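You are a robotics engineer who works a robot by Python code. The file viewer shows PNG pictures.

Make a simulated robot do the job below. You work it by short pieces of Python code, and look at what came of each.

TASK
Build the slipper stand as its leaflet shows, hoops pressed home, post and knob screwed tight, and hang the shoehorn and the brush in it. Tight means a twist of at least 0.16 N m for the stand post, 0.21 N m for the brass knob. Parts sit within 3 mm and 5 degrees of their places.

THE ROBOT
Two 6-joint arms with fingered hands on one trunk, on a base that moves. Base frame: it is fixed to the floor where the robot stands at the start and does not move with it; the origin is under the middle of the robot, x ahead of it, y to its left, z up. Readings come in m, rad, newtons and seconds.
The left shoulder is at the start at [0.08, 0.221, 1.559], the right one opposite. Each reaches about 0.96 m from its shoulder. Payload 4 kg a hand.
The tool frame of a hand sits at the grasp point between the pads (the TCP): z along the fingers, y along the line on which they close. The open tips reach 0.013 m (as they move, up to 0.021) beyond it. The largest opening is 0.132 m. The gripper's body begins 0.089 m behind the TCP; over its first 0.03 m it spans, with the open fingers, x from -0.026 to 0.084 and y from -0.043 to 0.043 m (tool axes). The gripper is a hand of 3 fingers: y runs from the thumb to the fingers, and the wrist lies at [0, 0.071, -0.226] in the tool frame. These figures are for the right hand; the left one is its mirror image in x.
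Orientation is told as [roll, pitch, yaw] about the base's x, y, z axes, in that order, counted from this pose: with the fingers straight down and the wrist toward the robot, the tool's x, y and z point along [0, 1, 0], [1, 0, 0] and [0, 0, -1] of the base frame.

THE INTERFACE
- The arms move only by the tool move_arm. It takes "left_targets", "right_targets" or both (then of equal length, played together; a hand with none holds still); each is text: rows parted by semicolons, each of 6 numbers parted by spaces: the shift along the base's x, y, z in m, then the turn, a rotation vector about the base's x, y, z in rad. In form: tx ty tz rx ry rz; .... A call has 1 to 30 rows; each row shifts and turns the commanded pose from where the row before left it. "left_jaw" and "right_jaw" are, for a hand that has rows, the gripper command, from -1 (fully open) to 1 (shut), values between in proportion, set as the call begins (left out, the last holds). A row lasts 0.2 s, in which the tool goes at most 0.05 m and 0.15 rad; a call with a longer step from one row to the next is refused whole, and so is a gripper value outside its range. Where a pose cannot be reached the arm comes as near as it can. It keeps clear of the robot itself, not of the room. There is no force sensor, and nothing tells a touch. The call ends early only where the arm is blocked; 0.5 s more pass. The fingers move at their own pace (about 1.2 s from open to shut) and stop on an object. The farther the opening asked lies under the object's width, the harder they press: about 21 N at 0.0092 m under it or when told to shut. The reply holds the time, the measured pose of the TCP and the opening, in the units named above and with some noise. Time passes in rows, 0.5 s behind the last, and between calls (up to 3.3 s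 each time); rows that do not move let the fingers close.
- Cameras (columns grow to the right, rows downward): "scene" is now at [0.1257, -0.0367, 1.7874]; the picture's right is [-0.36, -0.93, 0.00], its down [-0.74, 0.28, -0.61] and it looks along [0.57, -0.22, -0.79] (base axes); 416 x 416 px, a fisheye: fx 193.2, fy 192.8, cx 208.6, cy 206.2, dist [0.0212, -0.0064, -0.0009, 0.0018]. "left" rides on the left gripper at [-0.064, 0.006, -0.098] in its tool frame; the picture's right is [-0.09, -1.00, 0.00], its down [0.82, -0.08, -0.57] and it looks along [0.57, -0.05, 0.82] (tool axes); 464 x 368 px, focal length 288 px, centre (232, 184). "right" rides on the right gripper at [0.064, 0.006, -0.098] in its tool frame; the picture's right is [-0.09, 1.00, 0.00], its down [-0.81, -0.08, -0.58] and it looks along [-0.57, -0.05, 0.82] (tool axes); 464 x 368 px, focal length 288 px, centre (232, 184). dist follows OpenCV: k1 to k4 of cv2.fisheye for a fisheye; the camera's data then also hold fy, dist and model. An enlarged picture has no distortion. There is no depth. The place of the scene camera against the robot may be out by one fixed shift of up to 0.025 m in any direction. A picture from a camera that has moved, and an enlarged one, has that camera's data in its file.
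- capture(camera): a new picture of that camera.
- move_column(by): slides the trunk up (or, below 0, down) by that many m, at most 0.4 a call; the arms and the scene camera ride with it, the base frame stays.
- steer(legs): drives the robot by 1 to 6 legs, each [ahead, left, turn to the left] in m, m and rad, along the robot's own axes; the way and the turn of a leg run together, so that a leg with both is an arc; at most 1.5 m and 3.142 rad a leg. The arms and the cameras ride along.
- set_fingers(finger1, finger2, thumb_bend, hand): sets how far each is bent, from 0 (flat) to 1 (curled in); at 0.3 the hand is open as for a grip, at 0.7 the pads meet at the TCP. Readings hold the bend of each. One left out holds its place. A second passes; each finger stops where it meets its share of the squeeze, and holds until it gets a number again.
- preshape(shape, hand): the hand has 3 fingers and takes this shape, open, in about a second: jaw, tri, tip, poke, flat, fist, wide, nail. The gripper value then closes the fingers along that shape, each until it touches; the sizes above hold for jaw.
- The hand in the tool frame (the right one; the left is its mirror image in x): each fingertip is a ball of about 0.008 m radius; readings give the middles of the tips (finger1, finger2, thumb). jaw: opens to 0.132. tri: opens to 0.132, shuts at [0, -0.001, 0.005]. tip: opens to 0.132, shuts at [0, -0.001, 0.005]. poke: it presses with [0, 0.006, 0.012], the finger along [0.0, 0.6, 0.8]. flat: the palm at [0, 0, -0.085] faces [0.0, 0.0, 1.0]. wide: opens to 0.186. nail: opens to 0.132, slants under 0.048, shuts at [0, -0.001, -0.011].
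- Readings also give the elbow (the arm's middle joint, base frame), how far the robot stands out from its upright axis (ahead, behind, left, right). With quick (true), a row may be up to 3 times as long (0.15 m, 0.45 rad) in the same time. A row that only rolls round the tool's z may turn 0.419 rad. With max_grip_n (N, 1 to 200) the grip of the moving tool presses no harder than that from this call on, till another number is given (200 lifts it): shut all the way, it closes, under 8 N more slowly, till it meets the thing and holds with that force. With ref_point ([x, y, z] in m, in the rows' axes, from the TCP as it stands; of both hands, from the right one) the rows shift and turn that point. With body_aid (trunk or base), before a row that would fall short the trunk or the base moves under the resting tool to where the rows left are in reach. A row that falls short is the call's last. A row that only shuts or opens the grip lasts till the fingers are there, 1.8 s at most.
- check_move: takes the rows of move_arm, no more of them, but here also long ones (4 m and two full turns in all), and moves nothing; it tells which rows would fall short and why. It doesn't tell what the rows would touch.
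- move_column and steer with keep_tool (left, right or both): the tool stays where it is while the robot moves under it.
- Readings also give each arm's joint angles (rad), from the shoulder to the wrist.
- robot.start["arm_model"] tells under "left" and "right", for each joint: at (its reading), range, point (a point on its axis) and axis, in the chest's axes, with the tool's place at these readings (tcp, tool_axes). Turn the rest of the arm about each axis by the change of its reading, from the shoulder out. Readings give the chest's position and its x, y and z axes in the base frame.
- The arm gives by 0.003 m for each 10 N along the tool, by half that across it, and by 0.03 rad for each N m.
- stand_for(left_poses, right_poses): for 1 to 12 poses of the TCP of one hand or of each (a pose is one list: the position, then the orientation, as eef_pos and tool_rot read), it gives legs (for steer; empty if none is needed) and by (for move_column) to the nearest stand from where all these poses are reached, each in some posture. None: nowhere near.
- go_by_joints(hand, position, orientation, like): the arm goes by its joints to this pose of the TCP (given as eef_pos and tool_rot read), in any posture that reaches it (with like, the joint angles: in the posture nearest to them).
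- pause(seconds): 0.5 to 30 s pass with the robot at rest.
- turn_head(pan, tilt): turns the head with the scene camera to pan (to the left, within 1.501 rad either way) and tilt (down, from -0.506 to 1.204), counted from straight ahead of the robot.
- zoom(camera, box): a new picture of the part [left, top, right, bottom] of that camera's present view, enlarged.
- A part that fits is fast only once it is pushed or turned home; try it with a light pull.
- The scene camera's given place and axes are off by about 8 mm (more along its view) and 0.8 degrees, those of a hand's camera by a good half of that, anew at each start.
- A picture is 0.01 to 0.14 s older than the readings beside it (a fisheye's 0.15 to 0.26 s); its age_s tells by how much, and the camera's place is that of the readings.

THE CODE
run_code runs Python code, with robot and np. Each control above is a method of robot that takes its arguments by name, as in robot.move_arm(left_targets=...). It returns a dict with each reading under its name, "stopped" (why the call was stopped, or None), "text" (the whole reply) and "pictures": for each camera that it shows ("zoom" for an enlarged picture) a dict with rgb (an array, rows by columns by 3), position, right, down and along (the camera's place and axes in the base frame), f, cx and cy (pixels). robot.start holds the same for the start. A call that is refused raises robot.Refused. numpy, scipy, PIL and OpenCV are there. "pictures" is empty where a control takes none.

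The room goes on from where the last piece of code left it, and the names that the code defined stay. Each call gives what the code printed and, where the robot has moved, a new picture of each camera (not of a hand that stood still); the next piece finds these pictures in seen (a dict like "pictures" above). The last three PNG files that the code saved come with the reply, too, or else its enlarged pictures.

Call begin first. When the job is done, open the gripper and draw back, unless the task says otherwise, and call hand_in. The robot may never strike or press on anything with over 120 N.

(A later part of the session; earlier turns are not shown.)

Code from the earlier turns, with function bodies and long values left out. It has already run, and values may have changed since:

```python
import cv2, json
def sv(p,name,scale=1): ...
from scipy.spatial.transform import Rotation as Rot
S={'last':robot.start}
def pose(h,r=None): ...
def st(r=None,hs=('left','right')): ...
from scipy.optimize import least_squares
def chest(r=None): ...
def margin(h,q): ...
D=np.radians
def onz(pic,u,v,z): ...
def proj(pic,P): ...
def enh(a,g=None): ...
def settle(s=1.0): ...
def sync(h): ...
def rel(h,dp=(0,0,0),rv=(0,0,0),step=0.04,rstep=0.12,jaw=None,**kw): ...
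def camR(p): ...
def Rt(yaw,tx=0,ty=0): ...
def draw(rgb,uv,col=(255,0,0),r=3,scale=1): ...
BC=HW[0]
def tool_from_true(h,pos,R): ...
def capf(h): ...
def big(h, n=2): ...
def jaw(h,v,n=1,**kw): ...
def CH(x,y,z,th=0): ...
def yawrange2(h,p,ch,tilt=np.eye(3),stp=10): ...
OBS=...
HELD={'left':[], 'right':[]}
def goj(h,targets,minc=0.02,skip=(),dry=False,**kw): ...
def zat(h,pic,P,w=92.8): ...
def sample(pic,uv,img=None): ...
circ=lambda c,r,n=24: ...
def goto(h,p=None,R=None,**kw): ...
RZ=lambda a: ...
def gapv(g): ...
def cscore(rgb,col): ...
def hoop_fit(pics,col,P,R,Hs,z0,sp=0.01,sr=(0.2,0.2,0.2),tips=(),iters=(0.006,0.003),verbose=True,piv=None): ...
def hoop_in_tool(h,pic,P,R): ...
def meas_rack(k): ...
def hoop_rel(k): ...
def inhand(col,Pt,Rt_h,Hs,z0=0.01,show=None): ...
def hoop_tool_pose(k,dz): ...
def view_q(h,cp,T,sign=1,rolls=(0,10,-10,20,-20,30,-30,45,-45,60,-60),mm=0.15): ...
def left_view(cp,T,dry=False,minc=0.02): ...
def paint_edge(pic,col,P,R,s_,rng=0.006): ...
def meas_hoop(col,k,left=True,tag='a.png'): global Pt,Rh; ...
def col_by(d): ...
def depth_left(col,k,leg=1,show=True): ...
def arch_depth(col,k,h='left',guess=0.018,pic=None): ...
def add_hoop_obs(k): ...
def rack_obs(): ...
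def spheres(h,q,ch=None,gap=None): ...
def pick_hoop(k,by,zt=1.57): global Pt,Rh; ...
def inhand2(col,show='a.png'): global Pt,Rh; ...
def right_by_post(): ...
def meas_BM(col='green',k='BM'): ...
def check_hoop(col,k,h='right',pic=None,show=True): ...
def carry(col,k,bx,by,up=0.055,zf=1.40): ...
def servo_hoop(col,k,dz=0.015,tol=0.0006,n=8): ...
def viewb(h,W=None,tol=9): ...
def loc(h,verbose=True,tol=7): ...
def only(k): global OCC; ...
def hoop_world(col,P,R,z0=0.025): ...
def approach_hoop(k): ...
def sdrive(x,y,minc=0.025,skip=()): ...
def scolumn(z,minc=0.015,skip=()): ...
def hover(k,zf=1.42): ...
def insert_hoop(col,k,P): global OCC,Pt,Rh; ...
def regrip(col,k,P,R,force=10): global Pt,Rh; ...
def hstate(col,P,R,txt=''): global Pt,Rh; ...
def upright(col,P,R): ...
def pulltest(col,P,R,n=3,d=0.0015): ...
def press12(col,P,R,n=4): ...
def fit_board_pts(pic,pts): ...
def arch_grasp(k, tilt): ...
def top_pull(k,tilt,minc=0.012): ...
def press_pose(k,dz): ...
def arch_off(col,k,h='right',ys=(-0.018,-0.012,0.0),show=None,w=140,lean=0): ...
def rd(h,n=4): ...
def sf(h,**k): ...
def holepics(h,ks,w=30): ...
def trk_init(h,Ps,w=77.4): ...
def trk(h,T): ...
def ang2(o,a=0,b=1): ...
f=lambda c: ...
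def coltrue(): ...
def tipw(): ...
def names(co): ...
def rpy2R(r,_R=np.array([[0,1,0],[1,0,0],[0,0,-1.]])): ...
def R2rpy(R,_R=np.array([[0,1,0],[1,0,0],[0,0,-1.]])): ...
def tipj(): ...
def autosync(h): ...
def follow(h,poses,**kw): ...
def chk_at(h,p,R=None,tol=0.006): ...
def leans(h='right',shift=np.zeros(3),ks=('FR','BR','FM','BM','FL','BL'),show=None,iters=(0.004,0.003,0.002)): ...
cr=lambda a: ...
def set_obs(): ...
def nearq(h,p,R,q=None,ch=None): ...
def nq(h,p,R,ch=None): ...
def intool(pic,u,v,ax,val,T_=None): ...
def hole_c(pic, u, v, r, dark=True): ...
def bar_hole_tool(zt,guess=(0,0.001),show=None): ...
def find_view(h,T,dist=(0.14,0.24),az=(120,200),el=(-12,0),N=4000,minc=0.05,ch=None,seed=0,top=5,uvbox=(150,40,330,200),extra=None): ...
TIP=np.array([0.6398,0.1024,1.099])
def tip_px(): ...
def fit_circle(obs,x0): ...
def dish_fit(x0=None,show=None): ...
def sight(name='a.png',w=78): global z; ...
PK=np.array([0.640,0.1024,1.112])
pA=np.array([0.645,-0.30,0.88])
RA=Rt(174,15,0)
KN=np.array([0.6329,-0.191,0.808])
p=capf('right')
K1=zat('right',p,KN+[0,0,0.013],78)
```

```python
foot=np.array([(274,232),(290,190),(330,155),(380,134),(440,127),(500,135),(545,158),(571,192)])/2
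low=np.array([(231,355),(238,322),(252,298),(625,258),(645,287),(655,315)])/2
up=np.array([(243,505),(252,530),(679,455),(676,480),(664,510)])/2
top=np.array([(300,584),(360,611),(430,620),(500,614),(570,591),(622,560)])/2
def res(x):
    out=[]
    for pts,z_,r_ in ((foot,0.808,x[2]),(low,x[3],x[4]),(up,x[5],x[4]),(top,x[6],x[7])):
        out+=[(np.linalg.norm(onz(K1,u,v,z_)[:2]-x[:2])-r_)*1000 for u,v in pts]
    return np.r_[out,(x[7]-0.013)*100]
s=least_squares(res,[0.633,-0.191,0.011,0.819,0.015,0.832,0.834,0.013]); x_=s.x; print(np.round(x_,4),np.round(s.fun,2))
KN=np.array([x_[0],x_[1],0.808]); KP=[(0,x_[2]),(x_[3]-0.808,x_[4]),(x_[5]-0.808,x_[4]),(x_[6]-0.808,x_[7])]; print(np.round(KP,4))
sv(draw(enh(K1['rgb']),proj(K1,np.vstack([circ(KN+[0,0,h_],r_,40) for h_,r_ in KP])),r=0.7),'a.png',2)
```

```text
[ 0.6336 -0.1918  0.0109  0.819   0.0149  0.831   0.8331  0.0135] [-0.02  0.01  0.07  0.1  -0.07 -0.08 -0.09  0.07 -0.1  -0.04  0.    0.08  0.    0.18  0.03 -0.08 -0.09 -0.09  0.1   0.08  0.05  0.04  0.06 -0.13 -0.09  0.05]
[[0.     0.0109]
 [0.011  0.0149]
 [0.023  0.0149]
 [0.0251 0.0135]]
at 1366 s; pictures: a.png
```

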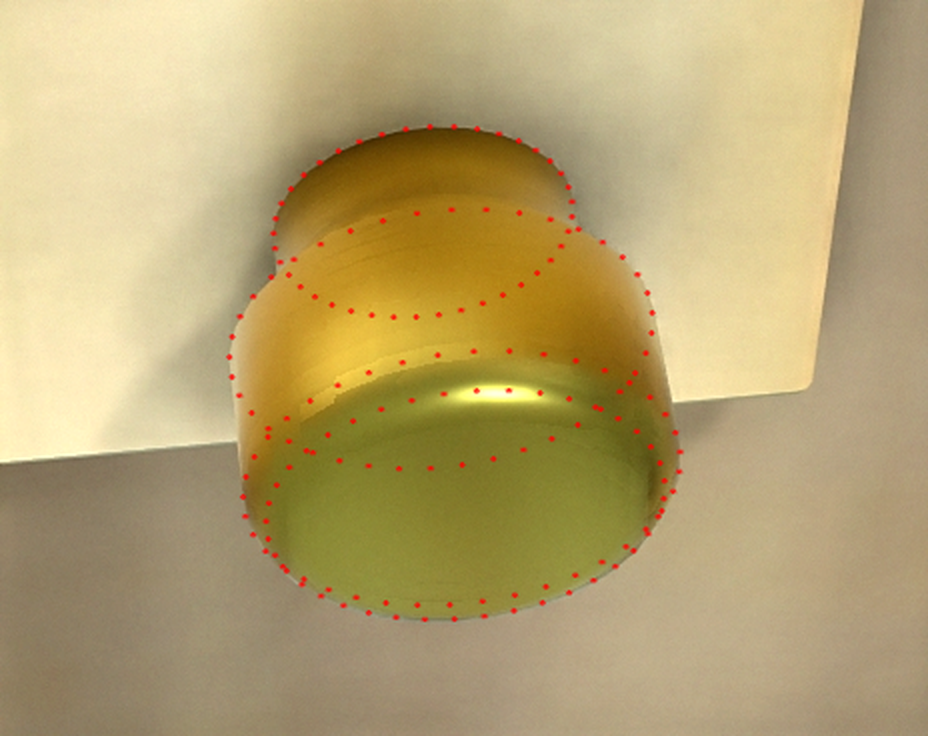

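```python
KPF=[(0,0.0109),(0.006,0.0109),(0.011,0.0149),(0.023,0.0149),(0.0244,0.0144),(0.0251,0.0135)]
def rev_fit(h,prof,x,w=110,show=None,srch=(0.003,0.0015,0.001),score=None,fixtilt=False,verbose=True,href=0.017,skipfoot=False):
    # x: position (tool frame) of the axis point at height href, and tilts about tool x,y; the part's up is tool -z
    p=capf(h); T_=tool_from_true(h,p['position'],camR(p)); x=np.array(x,float); z=zat(h,p,T_[0]+T_[1]@x[:3],w); T_=tool_from_true(h,z['position'],camR(z))
    a=z['rgb'].astype(np.float32); sc=((a[...,0]+a[...,1])/2-a[...,2])/(a.sum(2)/3+8) if score is None else score(a); sc=cv2.GaussianBlur(sc,(0,0),1.0)[...,None]
    ts=np.linspace(0,2*np.pi,60,endpoint=False); E_=np.c_[np.cos(ts),np.sin(ts),0*ts]
    def circs(x):
        R_=T_[1]@Rot.from_rotvec([x[3],x[4],0]).as_matrix(); c=T_[0]+T_[1]@x[:3]
        return [proj(z,c+(E_*r_-[0,0,h_-href])@R_.T) for h_,r_ in prof]
    ppm=z['f']/np.linalg.norm(T_[0]+T_[1]@x[:3]-z['position']); xi=x.copy()
    for sr in srch:
        C=circs(x); m=np.zeros((368*2,464*2),np.uint8)
        for c1,c2 in zip(C,C[1:]): cv2.fillConvexPoly(m,cv2.convexHull(np.round(np.r_[c1,c2]*2).astype(np.int32)),1)
        dt=cv2.distanceTransform(m,cv2.DIST_L2,3); data=[]
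        for i,c in enumerate(C):
            if skipfoot and i<2: continue
            tg=np.roll(c,-1,0)-np.roll(c,1,0); nn=np.c_[tg[:,1],-tg[:,0]]; nn/=np.linalg.norm(nn,axis=1)[:,None]; nn*=np.sign(((c-c.mean(0))*nn).sum(1))[:,None]
            for j in range(60):
                u,v=c[j]
                if not(5<u<459 and 5<v<363) or dt[int(v*2),int(u*2)]>2.2: continue
                ss=np.linspace(-sr,sr,41)*ppm; uv=c[j]+ss[:,None]*nn[j]; s_=sample(z,uv,sc)[:,0]; g=-np.gradient(s_,ss); k=g.argmax()
                if 1<k<39 and g[k]>0.025 and s_[max(0,k-8)]>0.25: data.append((i,j,uv[k],nn[j]))
        def res(y):
            C=circs(y); return np.r_[[(C[i][j]-uv)@n_/ppm/0.0001 for i,j,uv,n_ in data],(y[3:]-xi[3:])/(1e-4 if fixtilt else 0.1),(y[2]-xi[2])/0.002]
        s=least_squares(res,x,x_scale=1e-3,loss='cauchy',f_scale=1.5); x=s.x
    if verbose: print(' rev n',len(data),'pos',np.round(x[:3]*1000,2),'tilt deg',np.round(np.degrees(x[3:]),2),'res %.2f'%(np.median(np.abs(s.fun))*0.1))
    if show: sv(draw(draw(enh(z['rgb']),np.vstack(circs(x))[::2],(0,255,255),0.5),[d[2] for d in data],r=1),show,1.5)
    return x
jaw('right',gapv(0.06),max_grip_n=10)
RK=Rt(180); pA=KN+[0.002,0,0.055]; print(goj('right',[(pA+[0,-0.02,0.02],RK),(pA,RK)],minc=0.005)); settle(0.7); chk_at('right',pA,RK)
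p=capf('right'); T_=tool_from_true('right',p['position'],camR(p)); XK=np.r_[T_[1].T@(KN+[0,0,0.017]-T_[0]),0,0]; print(XK)
XK=rev_fit('right',KPF,XK,show='a.png')
```

```text
right 5 rows {'tray': 0.009, 'table': 0.046, 'board': 0.084, 'bar': 0.089} [-0.56  0.35  1.46 -0.36 -1.22 -2.58]
True
[0.0016 0.     0.0386 0.     0.    ]
 rev n 51 pos [ 2.12  0.94 40.54] tilt deg [-0.27  2.07] res 0.06
at 1370 s; pictures: scene, right, a.png
```

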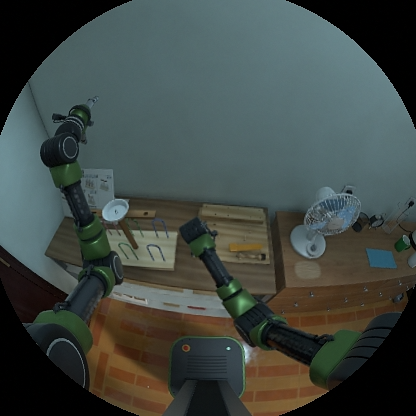

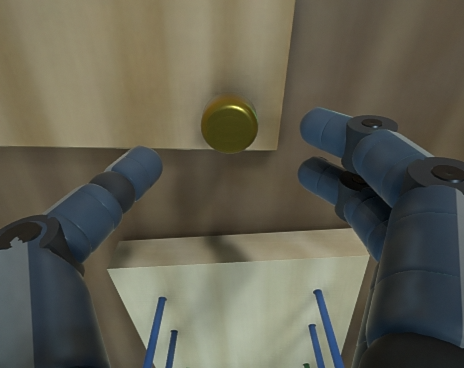

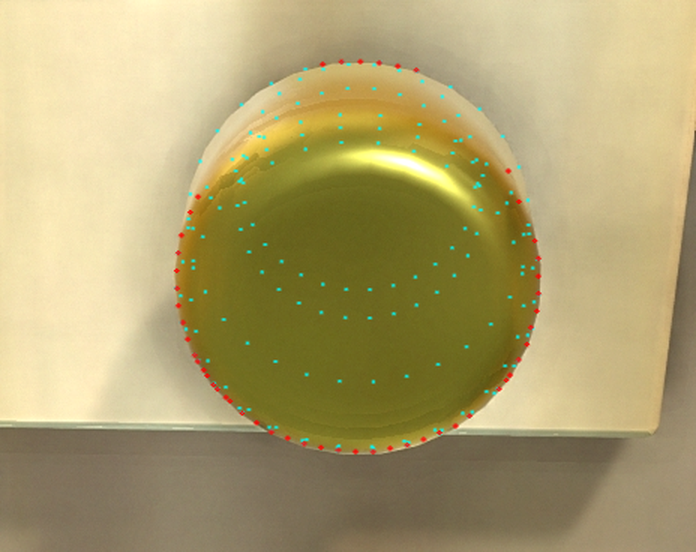

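```python
rel('right',RK@np.array([0.0025,-0.001,0])); settle(0.7); col_by(-0.020)
p=capf('right'); T_=tool_from_true('right',p['position'],camR(p)); zk=T_[0][2]-0.825; print(zk,pose('right')[0])
XK=rev_fit('right',KPF,[0,0.002,zk,0,0],fixtilt=True)
if abs(XK[0])>0.0009 or abs(XK[1]-0.002)>0.001:
    rel('right',RK@np.array([XK[0],XK[1]-0.002,0])); settle(0.7); XK=rev_fit('right',KPF,[0,0.002,zk,0,0],fixtilt=True)
col_by(-(pose('right')[0][2]-0.8300)); print(pose('right')[0]); XK=rev_fit('right',KPF,[XK[0],XK[1],0.005,0,0],show='a.png')
```

```text
0.018731178303963092 [ 0.636  -0.1931  0.8431]
 rev n 56 pos [-1.51  2.17 19.58] tilt deg [0. 0.] res 0.04
 rev n 58 pos [ 0.54  2.44 19.77] tilt deg [0. 0.] res 0.06
[ 0.6357 -0.1908  0.8309]
 rev n 59 pos [0.26 2.23 6.56] tilt deg [ 0.43 -0.36] res 0.04
at 1375 s; pictures: scene, right, left, a.png
```

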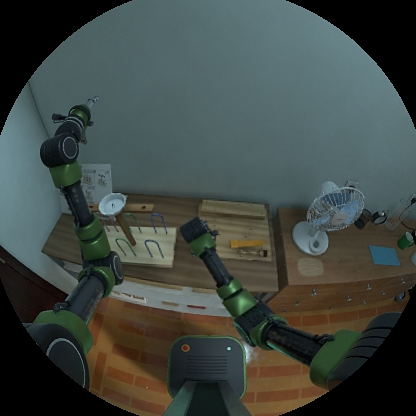

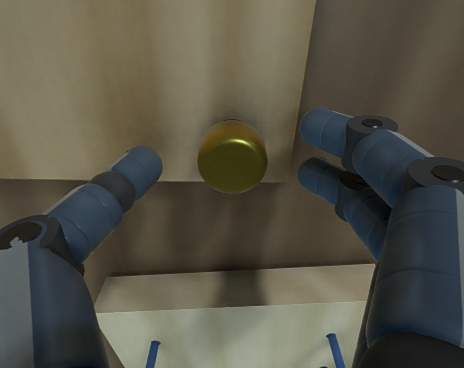

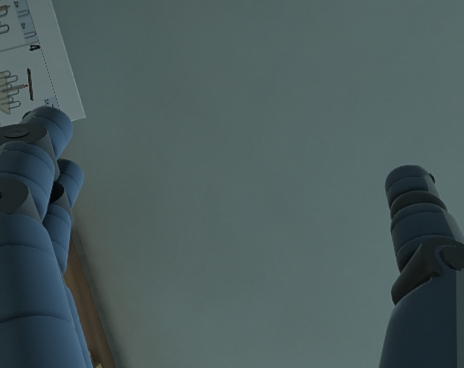

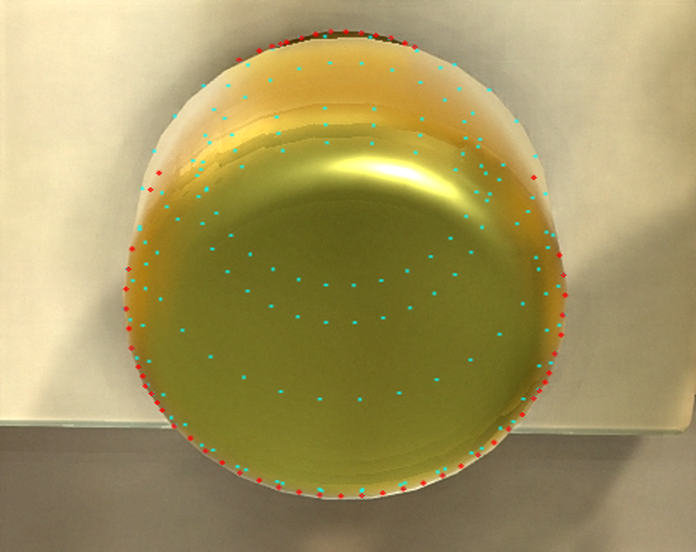

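```python
col_by(-0.0012); XK0=rev_fit('right',KPF,XK)
jaw('right',gapv(0.04),max_grip_n=10); jaw('right',1.0,max_grip_n=10); settle(0.5); print(S['last']['right_finger_gap'],S['last']['right_fingertips'],pose('right')[0])
XK=rev_fit('right',KPF,XK0)
col_by(0.015); XK=rev_fit('right',KPF,XK,show='a.png')
```

```text
rev n 56 pos [0.13 2.3  4.73] tilt deg [ 0.55 -0.38] res 0.04
0.022 [[0.013, 0.0199, 0.0049], [-0.0125, 0.0192, 0.005], [0.0003, -0.0201, 0.0037]] [ 0.6351 -0.1923  0.8293]
 rev n 59 pos [0.22 2.65 4.18] tilt deg [ 0.17 -1.62] res 0.04
 rev n 52 pos [-0.29  2.89  4.8 ] tilt deg [-0.36 -0.91] res 0.06
at 1382 s; pictures: scene, right, left, a.png
```

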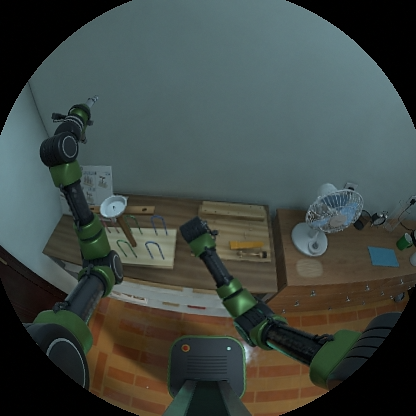

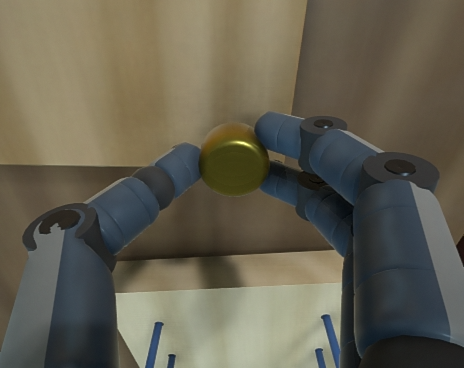

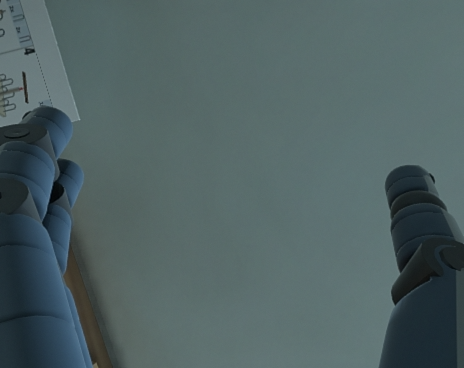

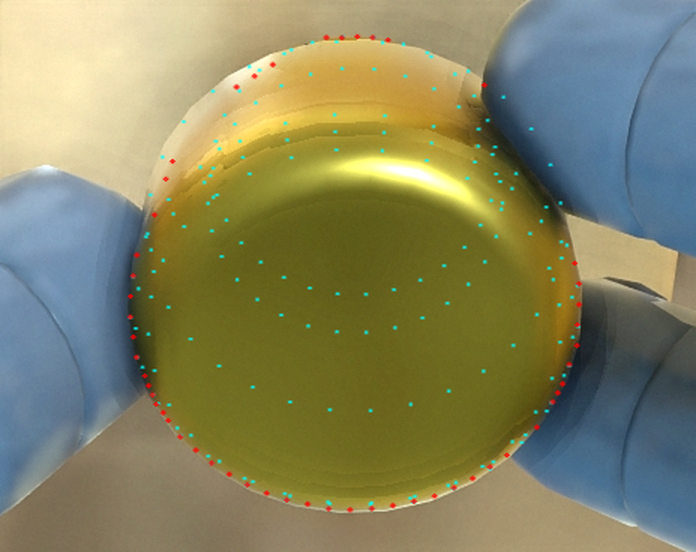

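```python
HELD['right']=[((0,0.002,0.008),0.016)]
col_by(0.05); print(scolumn(1.582)); p_=pose('right')[0]
pA=np.array([0.66,-0.26,1.17]); RA=Rt(180); print(goj('right',[(p_+[0,-0.03,0.06],RA),(pA,RA)])); settle(0.5); chk_at('right',pA,RA)
print(sdrive(-0.02,0.13)); st(); print(yawrange2('right',PK,chest(),stp=5)[14:44])
XK=rev_fit('right',KPF,XK)
```

```text
sim {'r:tray': 0.049, 'r:bar': 0.068, 'r:table': 0.086, 'r:hoopFR': 0.097}
True
right 5 rows {'bar': 0.132, 'hoopFR': 0.18, 'hoopBR': 0.186, 'arm': 0.189} [-0.42  0.4   1.7  -0.25 -1.45 -2.8 ]
True
sim {'r:dish': 0.045, 'r:post': 0.063, 'r:bar': 0.068, 'l:lwall': 0.111}
True
left [0.6807, 0.5408, 1.6085] [-0.953, 0.918, 2.487] gap 0.132 q [0.309, 0.7, 0.0, 2.122, 0.309, -1.018, 2.505]
right [0.5765, 0.1191, 1.1703] [0.004, -0.004, -3.123] gap 0.021 q [-0.426, 0.394, 0.0, 1.73, -0.265, -1.471, -2.791]
t 1392.1 stopped None base [-0.0254, 0.1336, 0.006] chest [-0.0204, 0.1333, 1.5815]
...---------------------....++
 rev n 47 pos [-0.24  2.68  4.88] tilt deg [-0.79 -2.1 ] res 0.03
at 1392 s; pictures: scene, right, left, 3001_zoom.png
```

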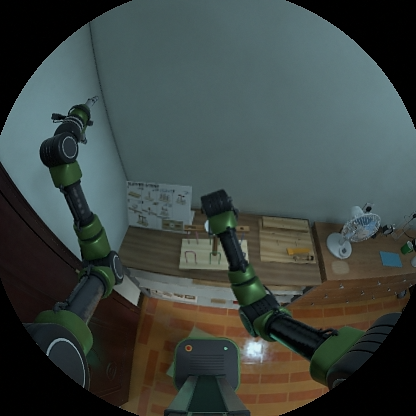

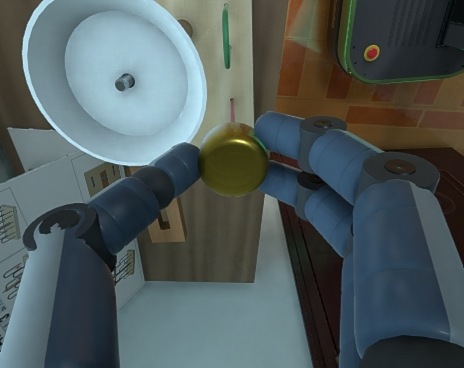

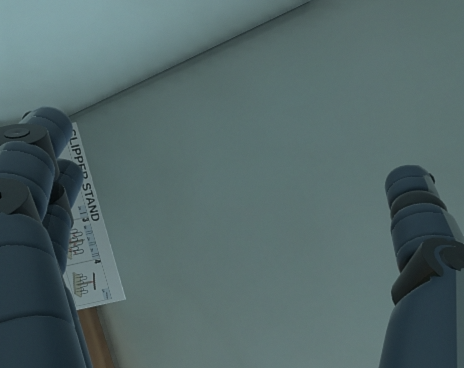

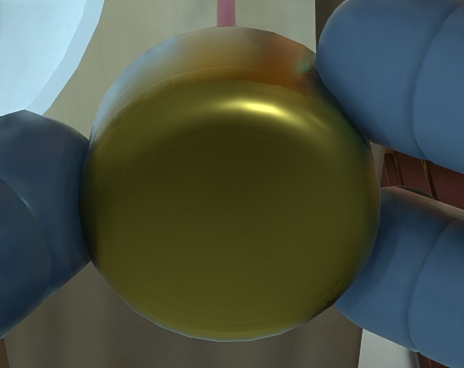

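```python
YK=0.0027
def kpose(z_,yaw,ax=None):
    R_=Rt(yaw); ax=TIP if ax is None else ax; return np.array([ax[0],ax[1],z_])-R_@np.array([0,YK,0]),R_
pA,RA=kpose(1.158,182); print(goj('right',[(pA,RA)])); settle(0.8); chk_at('right',pA,RA); st()
p=capf('right'); z=zat('right',p,TIP+[0,0,0.015],110); sv(draw(enh(z['rgb']),proj(z,circ(TIP,0.0029,16)),r=1),'a.png',2); print(proj(z,TIP)*2)
XK=rev_fit('right',KPF,XK,show='b.png')
```

```text
right 4 rows {'dish': 0.028, 'post': 0.034, 'bar': 0.051, 'hoopFM': 0.168} [-0.34  0.53  1.47 -0.2  -1.33 -2.85]
True
left [0.681, 0.5387, 1.6078] [-0.955, 0.918, 2.485] gap 0.132 q [0.309, 0.7, 0.0, 2.124, 0.307, -1.019, 2.505]
right [0.6428, 0.1026, 1.1585] [-0.003, 0.003, -3.11] gap 0.021 q [-0.344, 0.517, 0.0, 1.491, -0.206, -1.333, -2.845]
t 1394.1 stopped None base [-0.0254, 0.1336, 0.006] chest [-0.0203, 0.1329, 1.5815]
[456.812 280.321]
 rev n 41 pos [0.18 2.67 4.36] tilt deg [-0.32 -1.61] res 0.03
at 1394 s; pictures: scene, right, a.png, b.png
```

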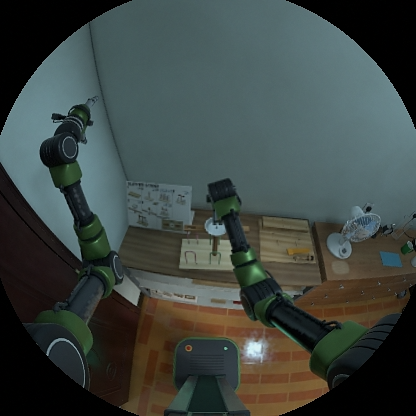

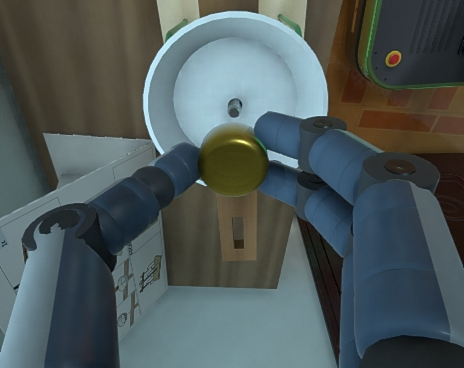

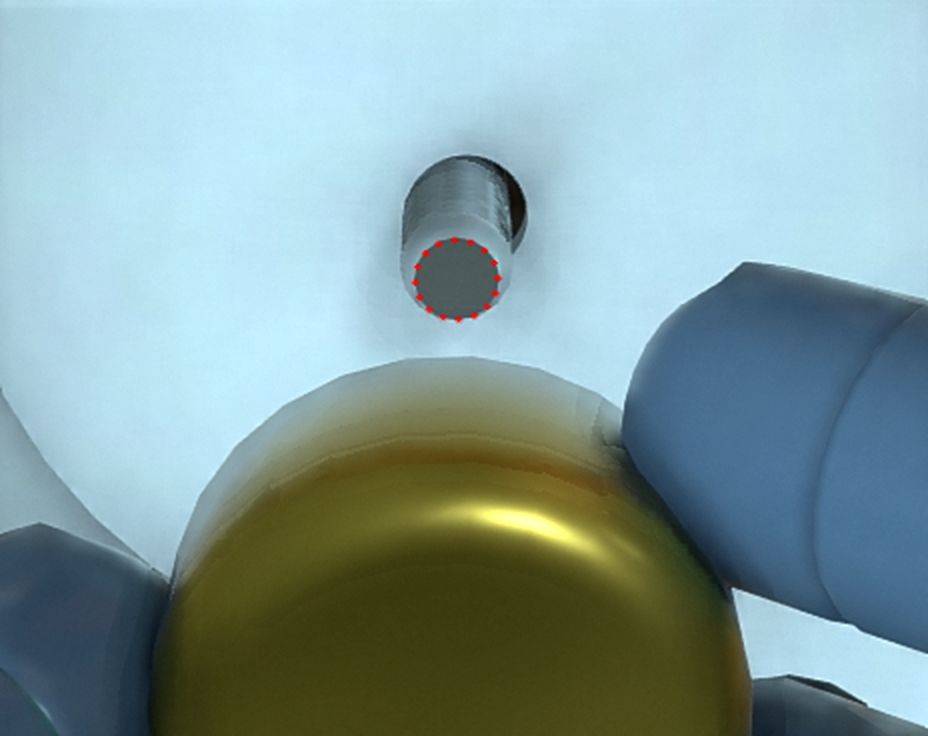

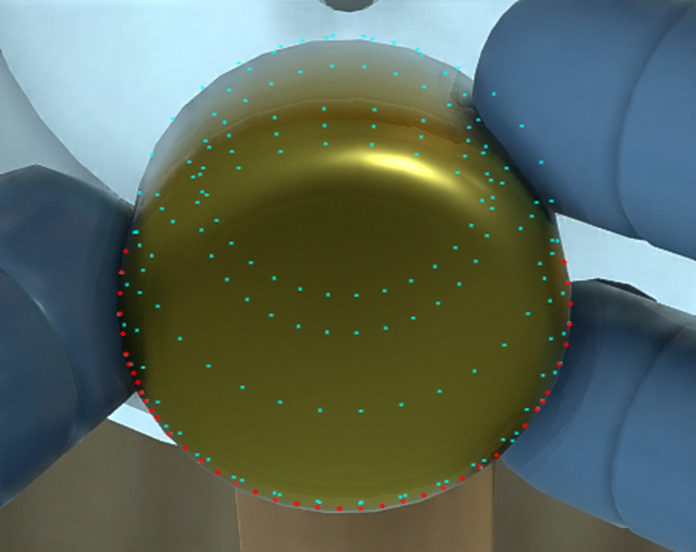

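```python
def tipfit(show=None):
    p=capf('right'); z=zat('right',p,TIP,78); g=cv2.GaussianBlur(z['rgb'].astype(np.float32),(0,0),0.8); c=TIP.copy()
    for sr in (0.0016,0.0007,0.0005):
        pts=[]
        for t in np.linspace(0,2*np.pi,36,endpoint=False):
            rr=np.linspace(0.0029-sr,0.0029+sr,33); P=c+rr[:,None]*np.array([np.cos(t),np.sin(t),0]); a=sample(z,proj(z,P),g).mean(1); gr=np.gradient(a)
            ok=np.nonzero((gr[1:-1]>=gr[:-2])&(gr[1:-1]>=gr[2:])&(gr[1:-1]>0.25*gr.max())&(gr[1:-1]>0.5))[0]
            if len(ok): pts.append(P[ok[0]+1])
        pts=np.array(pts); s=least_squares(lambda x:(np.linalg.norm(pts[:,:2]-x,axis=1)-0.0029)/0.0001,c[:2],x_scale=1e-3,loss='cauchy'); c[:2]=s.x
    if show: sv(draw(draw(enh(z['rgb']),proj(z,circ(c,0.0029,24)),r=0.7),proj(z,pts),(255,255,0),1),show,1.5)
    return c,tool_from_true('right',z['position'],camR(z))
KT=Rot.from_rotvec([0,D(1.8),0]).as_matrix(); FOOT=np.array([-0.00045,0.00275,0.0214])
def kpose2(zfoot,yaw):
    R_=Rt(yaw)@KT; return np.array([TIP[0],TIP[1],zfoot])-R_@FOOT,R_
pA,RA=kpose2(1.136,182); goto('right',pA,RA); settle(0.8)
for i in range(5):
    c,T_=tipfit('a.png'); F_=T_[0]+T_[1]@FOOT; d_=c-F_; print(np.round(c,4),np.round(d_*1000,2),np.round(np.degrees(Rot.from_matrix(T_[1]@RA.T).as_rotvec()),2))
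    if np.hypot(*d_[:2])<0.0006: break
    rel('right',[d_[0],d_[1],0]); settle(0.8)
```

```text
[0.6394 0.1006 1.099 ] [  0.07  -1.   -36.61] [ 0.01  0.03 -0.28]
[0.6401 0.1017 1.099 ] [  0.12   1.04 -37.49] [-0.01  0.03 -0.34]
[0.639  0.1021 1.099 ] [ -0.17  -0.4  -36.59] [ 0.09  0.   -0.29]
at 1399 s; pictures: scene, a.png
```

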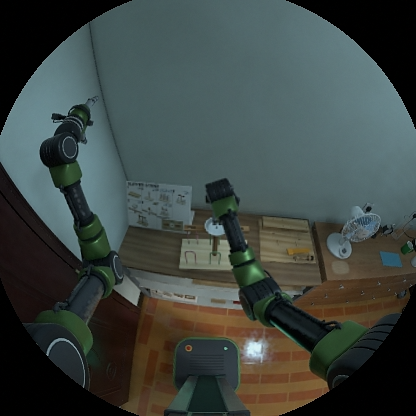

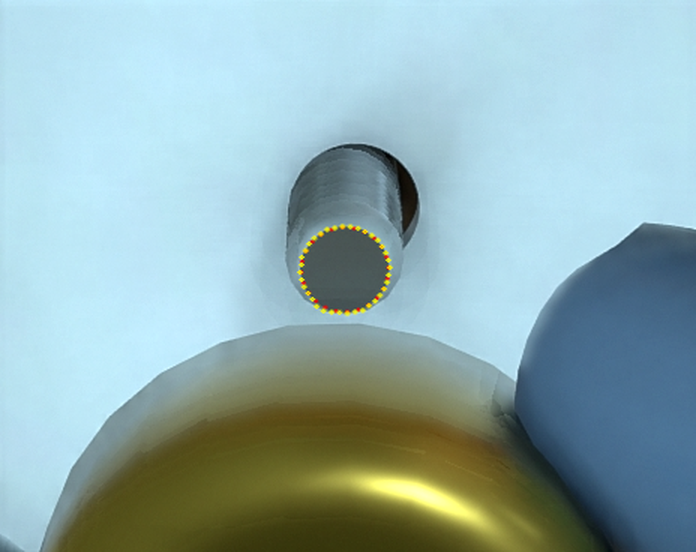

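```python
def dish_loc(c0,show=None,h='right'):
    b=big(h,2); g=cv2.GaussianBlur(b['rgb'].astype(np.float32),(0,0),0.8); c=np.array(c0,float)
    for sr in (0.003,0.0012):
        data=[]
        for t in np.linspace(0,2*np.pi,120,endpoint=False):
            rr=np.linspace(0.0524-sr,0.0524+sr,41); uv=proj(b,c+rr[:,None]*np.array([np.cos(t),np.sin(t),0]))
            if uv.min()<3 or uv[:,0].max()>924 or uv[:,1].max()>732: continue
            a=sample(b,uv,g); gr=-np.gradient(a[:,2]); i=gr.argmax()
            if 3<i<37 and gr[i]>1.2 and a[i-3].sum()>0.55*np.percentile(g.sum(2),92) and a[i-3,0]>0.62*a[i-3,2] and a[i-3,2]>a[i-3,0]: data.append(uv[i])
        s=least_squares(lambda x:np.array([np.linalg.norm(onz(b,*uv,x[2])[:2]-x[:2])-0.0524 for uv in data])/0.00015,c,x_scale=1e-3,loss='cauchy'); c=s.x
    if show: sv(draw(draw(enh(b['rgb']),proj(b,circ(c,0.0524,60)),(0,255,0),1),data,r=1.5),show,1)
    return c,tool_from_true(h,b['position'],camR(b)),len(data),np.median(np.abs(s.fun))*0.15
RIMC=np.array([0.639,0.102,1.1045]); c_,T_,n_,e_=dish_loc(RIMC,'b.png'); ct,Tt=tipfit(); DOFF=(ct-Tt[0])-(c_-T_[0]); RIMC=c_; print(np.round(c_,4),n_,e_,'tip - rim centre',np.round(DOFF*1000,2))
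def kstate(txt='',show=None):
    global XK,RIMC
    c_,T_,n_,e_=dish_loc(RIMC,show); XK=rev_fit('right',KPF,XK,verbose=False,fixtilt=True,skipfoot=True)
    tip=c_+DOFF; K_=T_[0]+T_[1]@XK[:3]
    print(txt,'tcp-tip',np.round((T_[0]-tip)*1000,2),'knob mid-tip',np.round((K_-tip)*1000,2),'in hand',np.round(XK[:3]*1000,2),'gap',S['last']['right_finger_gap'],n_,round(e_,2)); return T_[0]-tip,K_-tip
XK[3:]=[0,D(-1.8)]; kstate('start'); tot=0
for d in (0.030,0.004,0.002,0.002,0.0015):
    col_by(-d); tot+=d; kstate('col %.1f'%(tot*1000),'a.png')
```

```text
[0.639  0.1025 1.1041] 76 0.041239984569015065 tip - rim centre [ 0.7  -0.59 -4.86]
start tcp-tip [ 2.91  0.67 57.99] knob mid-tip [ 0.81  0.37 53.72] in hand [0.11 2.11 4.27] gap 0.0215 76 0.05
col 30.0 tcp-tip [ 3.37  0.83 28.15] knob mid-tip [ 1.47  0.86 23.63] in hand [-0.22  1.9   4.52] gap 0.0215 91 0.05
col 34.0 tcp-tip [ 3.24  0.93 23.94] knob mid-tip [ 1.35  0.98 19.39] in hand [-0.25  1.89  4.55] gap 0.0215 92 0.05
col 36.0 tcp-tip [ 3.06  1.01 21.78] knob mid-tip [ 0.98  1.01 17.09] in hand [-0.2   2.08  4.69] gap 0.0204 92 0.05
col 38.0 tcp-tip [ 3.21  0.37 20.25] knob mid-tip [ 1.14  0.34 15.58] in hand [-0.17  2.08  4.67] gap 0.0204 92 0.05
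col 39.5 tcp-tip [ 3.1   0.46 18.64] knob mid-tip [ 1.01  0.37 13.99] in hand [-0.13  2.09  4.64] gap 0.0204 92 0.04
at 1406 s; pictures: scene, right, left, b.png, a.png
```

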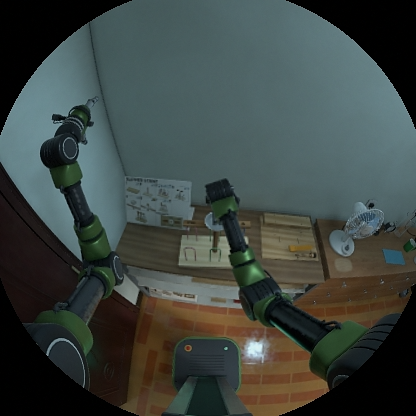

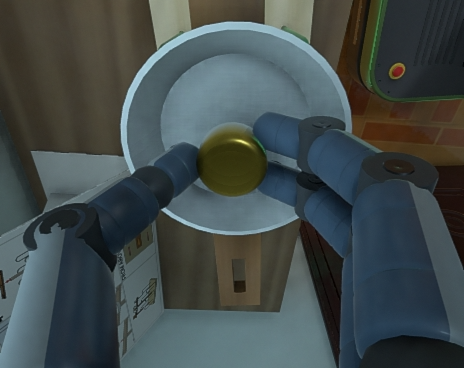

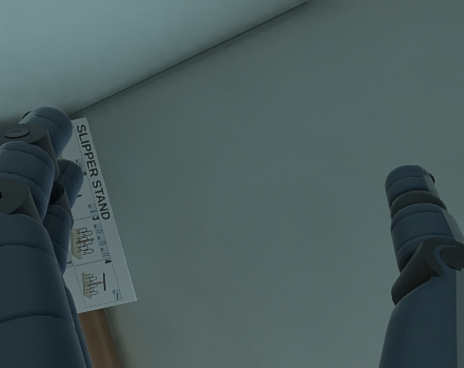

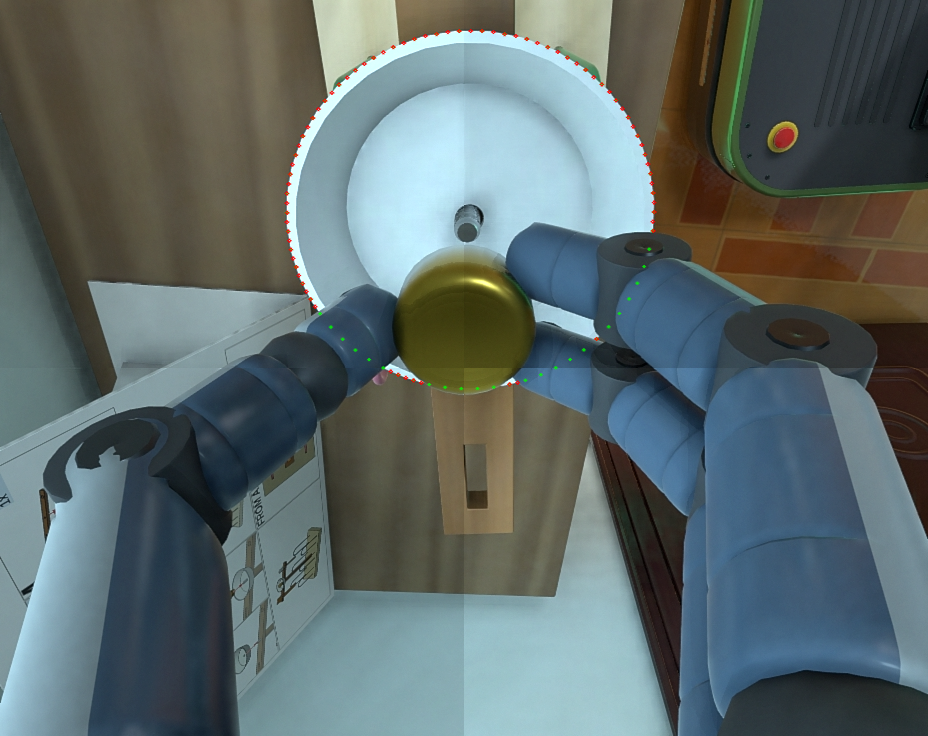

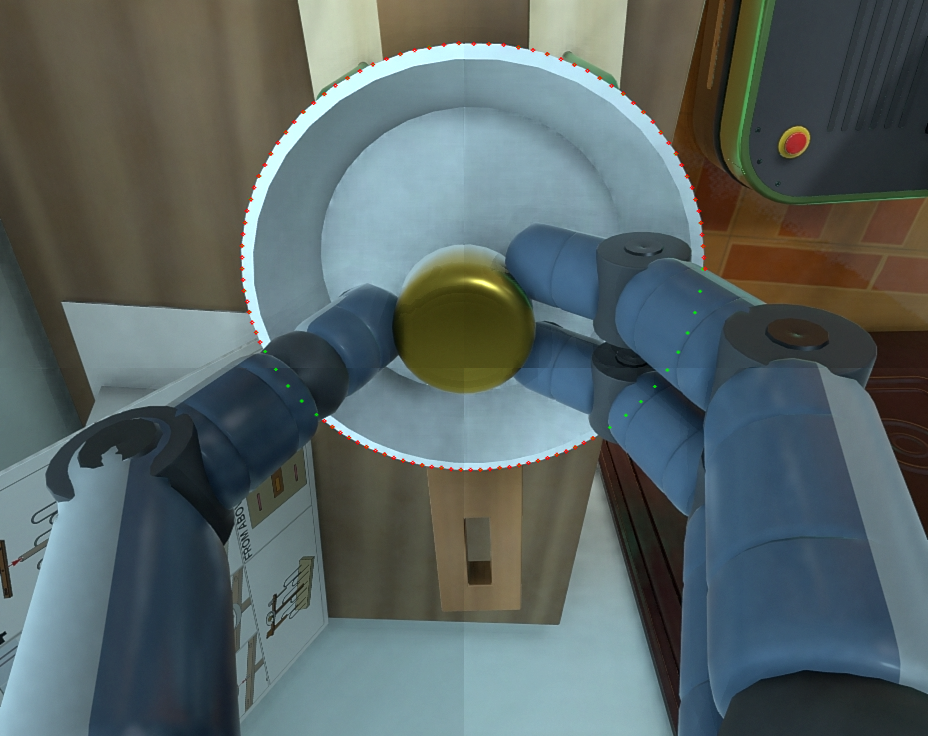

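```python
t0,k0=kstate('now')
for i in range(5):
    col_by(-0.0013); tot+=0.0013; t1,k1=kstate('col %.1f'%(tot*1000),'a.png')
    if k0[2]-k1[2]<0.0005: break
    k0=k1
```

```text
now tcp-tip [ 3.1   0.46 18.64] knob mid-tip [ 1.02  0.4  13.98] in hand [-0.17  2.09  4.66] gap 0.0204 92 0.04
col 40.8 tcp-tip [ 2.68  0.55 17.23] knob mid-tip [ 0.63  0.61 12.41] in hand [-0.28  2.07  4.8 ] gap 0.0204 91 0.05
col 42.1 tcp-tip [ 3.12  0.5  15.9 ] knob mid-tip [ 0.63  0.47 11.36] in hand [-0.18  2.49  4.53] gap 0.0212 92 0.06
col 43.4 tcp-tip [ 2.86  0.52 14.58] knob mid-tip [0.36 0.52 9.96] in hand [-0.21  2.5   4.61] gap 0.0212 92 0.06
col 44.7 tcp-tip [ 3.14  0.43 13.7 ] knob mid-tip [0.57 0.35 9.19] in hand [-0.14  2.57  4.51] gap 0.0211 92 0.06
col 46.0 tcp-tip [ 2.76  0.54 11.86] knob mid-tip [0.03 0.41 7.35] in hand [-0.1   2.73  4.5 ] gap 0.0215 93 0.04
at 1412 s; pictures: scene, right, left, a.png
```

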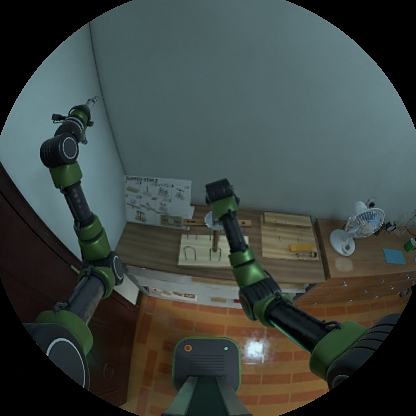

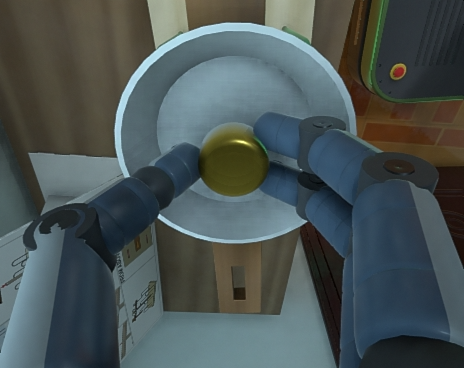

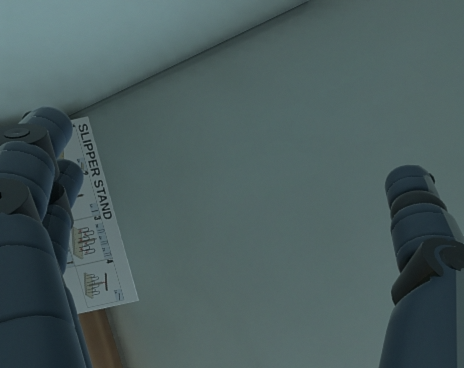

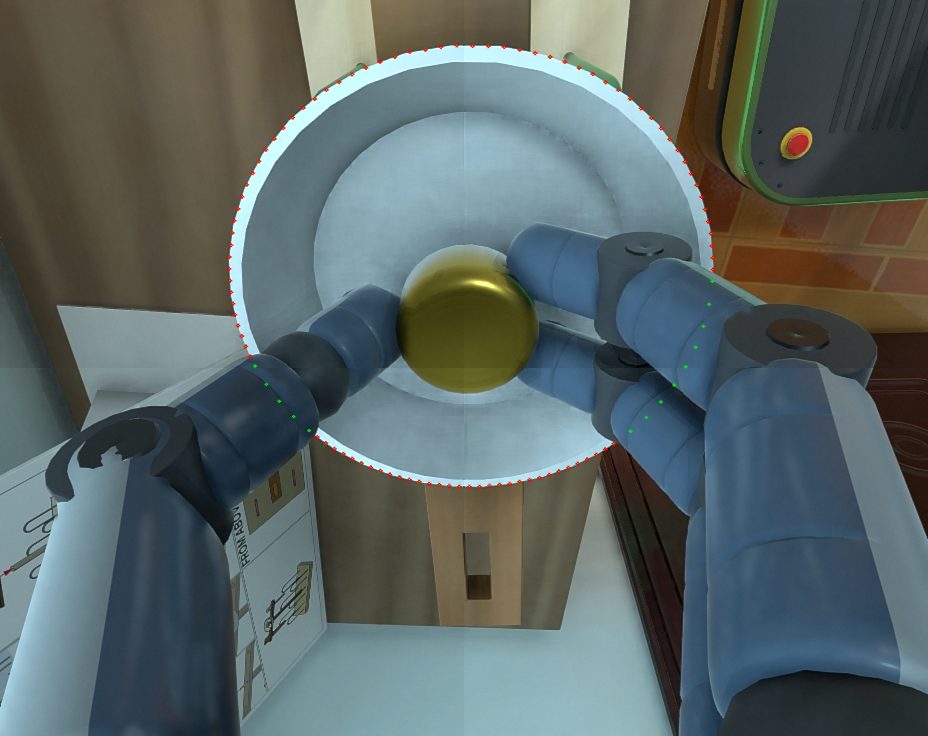

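```python
k0=k1
for i in range(5):
    col_by(-0.0012); tot+=0.0012; t1,k1=kstate('col %.1f'%(tot*1000),'a.png')
    if k0[2]-k1[2]<0.0004: break
    k0=k1
```

```text
col 47.2 tcp-tip [ 2.91  0.53 11.51] knob mid-tip [0.05 0.45 7.26] in hand [-0.15  2.86  4.25] gap 0.0216 91 0.04
at 1413 s; pictures: scene, a.png
```

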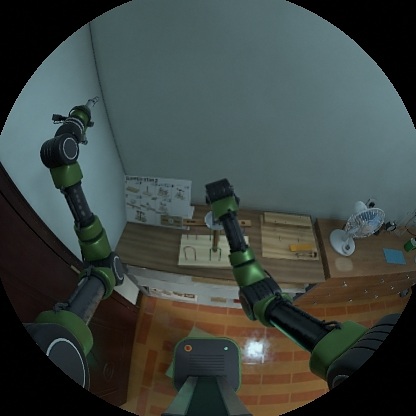

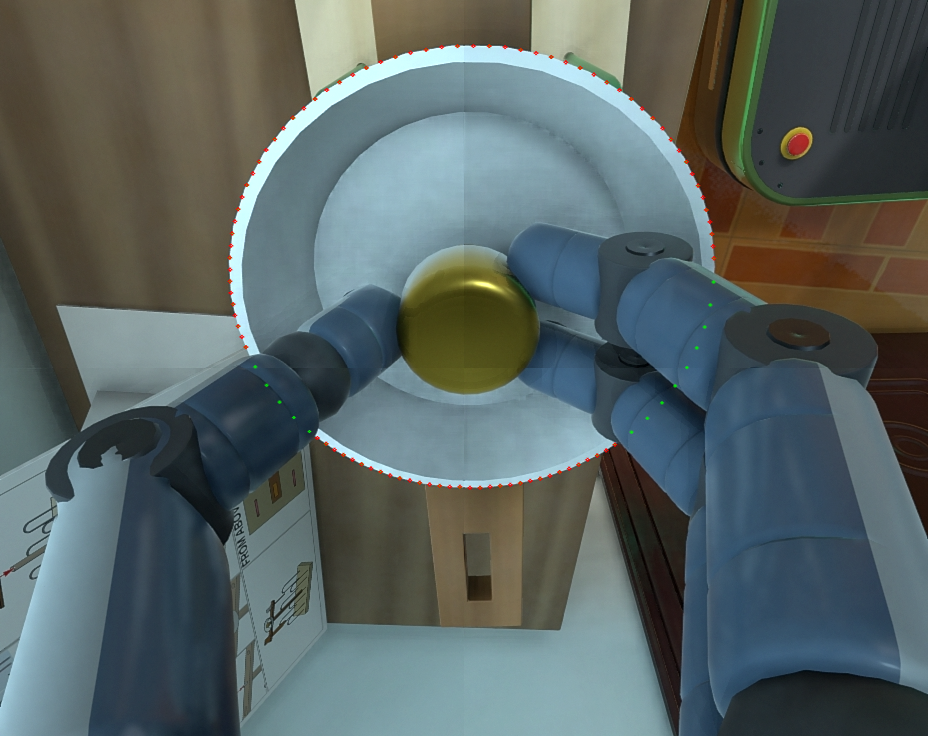

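```python
def yaw_now(): return np.degrees(R2rpy(pose('right')[1])[2])%360
def turn(deg,dz=0.0,stp=6,axis_tool=None):
    sync('right'); p_,R_=pose('right'); a=p_+R_@(XK[:3] if axis_tool is None else np.array(axis_tool)); n=int(np.ceil(abs(deg)/stp))
    poses=[(a+RZ(D(deg)*k/n)@(p_-a)+[0,0,dz*k/n],RZ(D(deg)*k/n)@R_) for k in range(1,n+1)]
    for p2,R2 in poses[::3]+poses[-1:]:
        q=nq('right',p2,R2)
        if q is None or q[6]>0 or margin('right',q)<0.02: raise RuntimeError('stroke out of reach')
    return follow('right',poses)
print(yaw_now()); turn(-45,-0.0012); settle(0.6); kstate('yaw %.0f'%yaw_now())
turn(-47,-0.0006); settle(0.6); kstate('yaw %.0f'%yaw_now(),'a.png'); st()
```

```text
181.86742149382707
yaw 137 tcp-tip [ 2.27 -1.42 11.06] knob mid-tip [-0.09  0.35  7.44] in hand [0.2  2.94 3.63] gap 0.0214 92 0.05
yaw 90 tcp-tip [-0.19 -2.66 10.44] knob mid-tip [-0.1   0.42  7.14] in hand [-0.18  3.11  3.27] gap 0.0217 91 0.03
left [0.6803, 0.5396, 1.5606] [-0.953, 0.918, 2.487] gap 0.132 q [0.307, 0.693, 0.0, 2.126, 0.307, -1.012, 2.503]
right [0.6416, 0.0999, 1.1104] [0.033, 0.005, 1.567] gap 0.0217 q [-0.407, 0.813, 0.0, 0.955, -0.698, -2.009, -1.393]
t 1418.9 stopped None base [-0.0254, 0.1337, 0.006] chest [-0.0192, 0.1346, 1.5387]
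at 1419 s; pictures: scene, right, a.png
```

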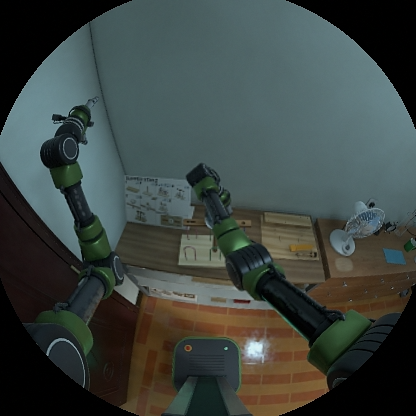

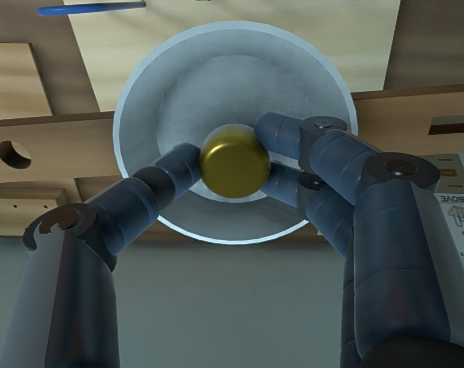

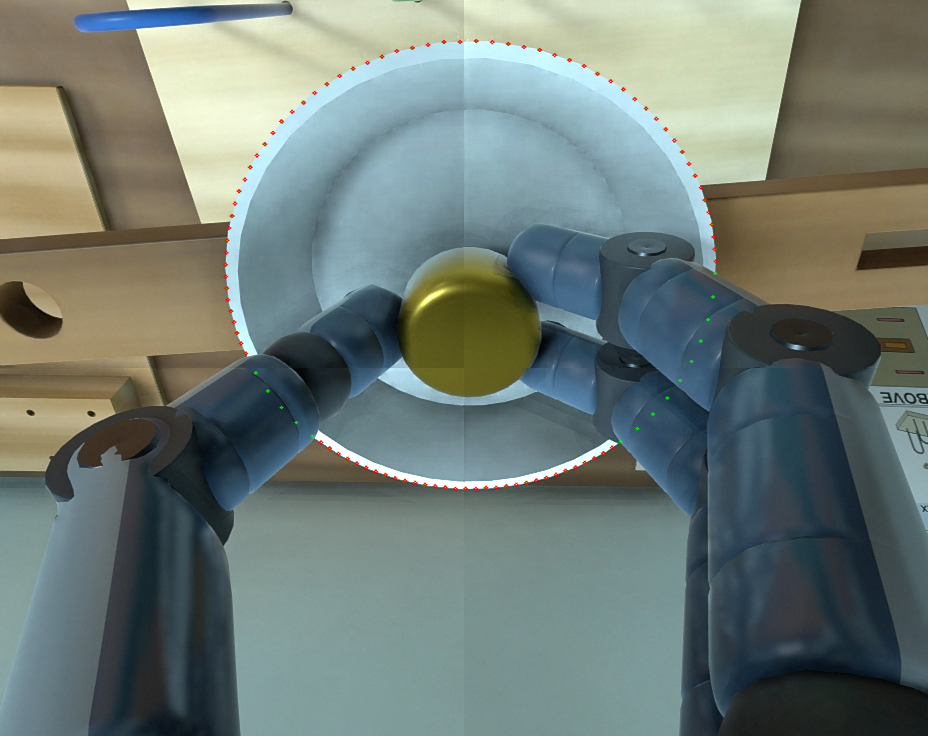

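```python
XK[3:]=0
def kcentre(zt=0.0045,n=4,tol=0.0007,verbose=False):
    global XK
    for i in range(n):
        XK=rev_fit('right',KPF,np.r_[XK[:3],0,0],verbose=verbose,fixtilt=True,skipfoot=True); e=XK[:3]-[0,0.0024,zt]
        if abs(e[0])<tol and abs(e[1])<tol+0.0002 and abs(e[2])<0.0012: return True
        R_=pose('right')[1]; e[np.abs(e)<0.0004]=0; rel('right',R_@e); settle(0.6); XK[:3]=[0,0.0024,zt]
    XK=rev_fit('right',KPF,np.r_[XK[:3],0,0],verbose=verbose,fixtilt=True,skipfoot=True); return False
def kback(y0):
    sync('right'); p_,R_=pose('right'); a=p_+R_@XK[:3]; y_=yaw_now(); n=max(1,int(np.ceil(abs(y0-y_)/8)))
    ps=[(a-Rt(y_+(y0-y_)*k/n)@np.array([0,0.0024,0.0045]),Rt(y_+(y0-y_)*k/n)) for k in range(1,n+1)]
    follow('right',ps); settle(0.6); chk_at('right',*ps[-1]); XK[:3]=[0,0.0024,0.0045]
def kcycle(y0=183,deg=-92,force=10,dz=-0.0008):
    kback(y0); ok=kcentre(); jaw('right',1.0,max_grip_n=force); g0=S['last']['right_finger_gap']
    if not 0.018<g0<0.026: raise RuntimeError('odd grip %s'%g0)
    turn(deg,dz,axis_tool=[XK[0],0.0024,0.0045]); settle(0.5); y1=yaw_now(); tips=S['last']['right_fingertips']
    jaw('right',gapv(0.040)); settle(0.5); t_,k_=kstate('%s grip %.4f yaw %.1f -> %.1f'%(ok,g0,y1,yaw_now())); return k_
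jaw('right',gapv(0.040)); settle(0.5); kstate('open')
kback(135); col_by(0.042); rel('right',[0,0,-0.030],step=0.01); settle(0.6); XK[2]=0.0165; kstate('high'); rel('right',pose('right')[1]@(XK[:3]-[0,0.0024,0.0045]),step=0.005); settle(0.6); XK[:3]=[0,0.0024,0.0045]; kstate('down')
print(chest()[0],yawrange2('right',PK-[0,0,0.003],chest(),stp=5)[14:44])
for i in range(3): kcycle()
```

```text
open tcp-tip [-0.73 -3.51  9.56] knob mid-tip [0.29 0.41 6.63] in hand [-1.09  3.94  2.87] gap 0.0402 91 0.05
high tcp-tip [ 0.65 -0.93 21.8 ] knob mid-tip [0.04 0.48 6.87] in hand [-0.63  1.39 14.93] gap 0.0402 92 0.04
down tcp-tip [ 2.5  -1.55 12.59] knob mid-tip [0.17 0.53 6.69] in hand [0.14 3.1  5.9 ] gap 0.0402 92 0.04
[-0.0194  0.1338  1.5752] ...---------------------....++
True grip 0.0226 yaw 90.7 -> 90.9 tcp-tip [-0.59 -1.05  9.87] knob mid-tip [0.19 0.39 6.4 ] in hand [-0.78  1.44  3.46] gap 0.0403 91 0.05
True grip 0.0237 yaw 90.9 -> 91.0 tcp-tip [-2.04 -2.42  9.8 ] knob mid-tip [0.2  0.45 6.09] in hand [-2.31  2.83  3.7 ] gap 0.0402 91 0.06
True grip 0.0230 yaw 91.1 -> 91.0 tcp-tip [ 0.15 -1.24  8.19] knob mid-tip [0.2  0.47 5.91] in hand [-0.08  1.7   2.28] gap 0.0398 93 0.06
at 1463 s; pictures: scene, right, left, 3252_zoom.png, 3253_zoom.png, 3255_zoom.png
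```

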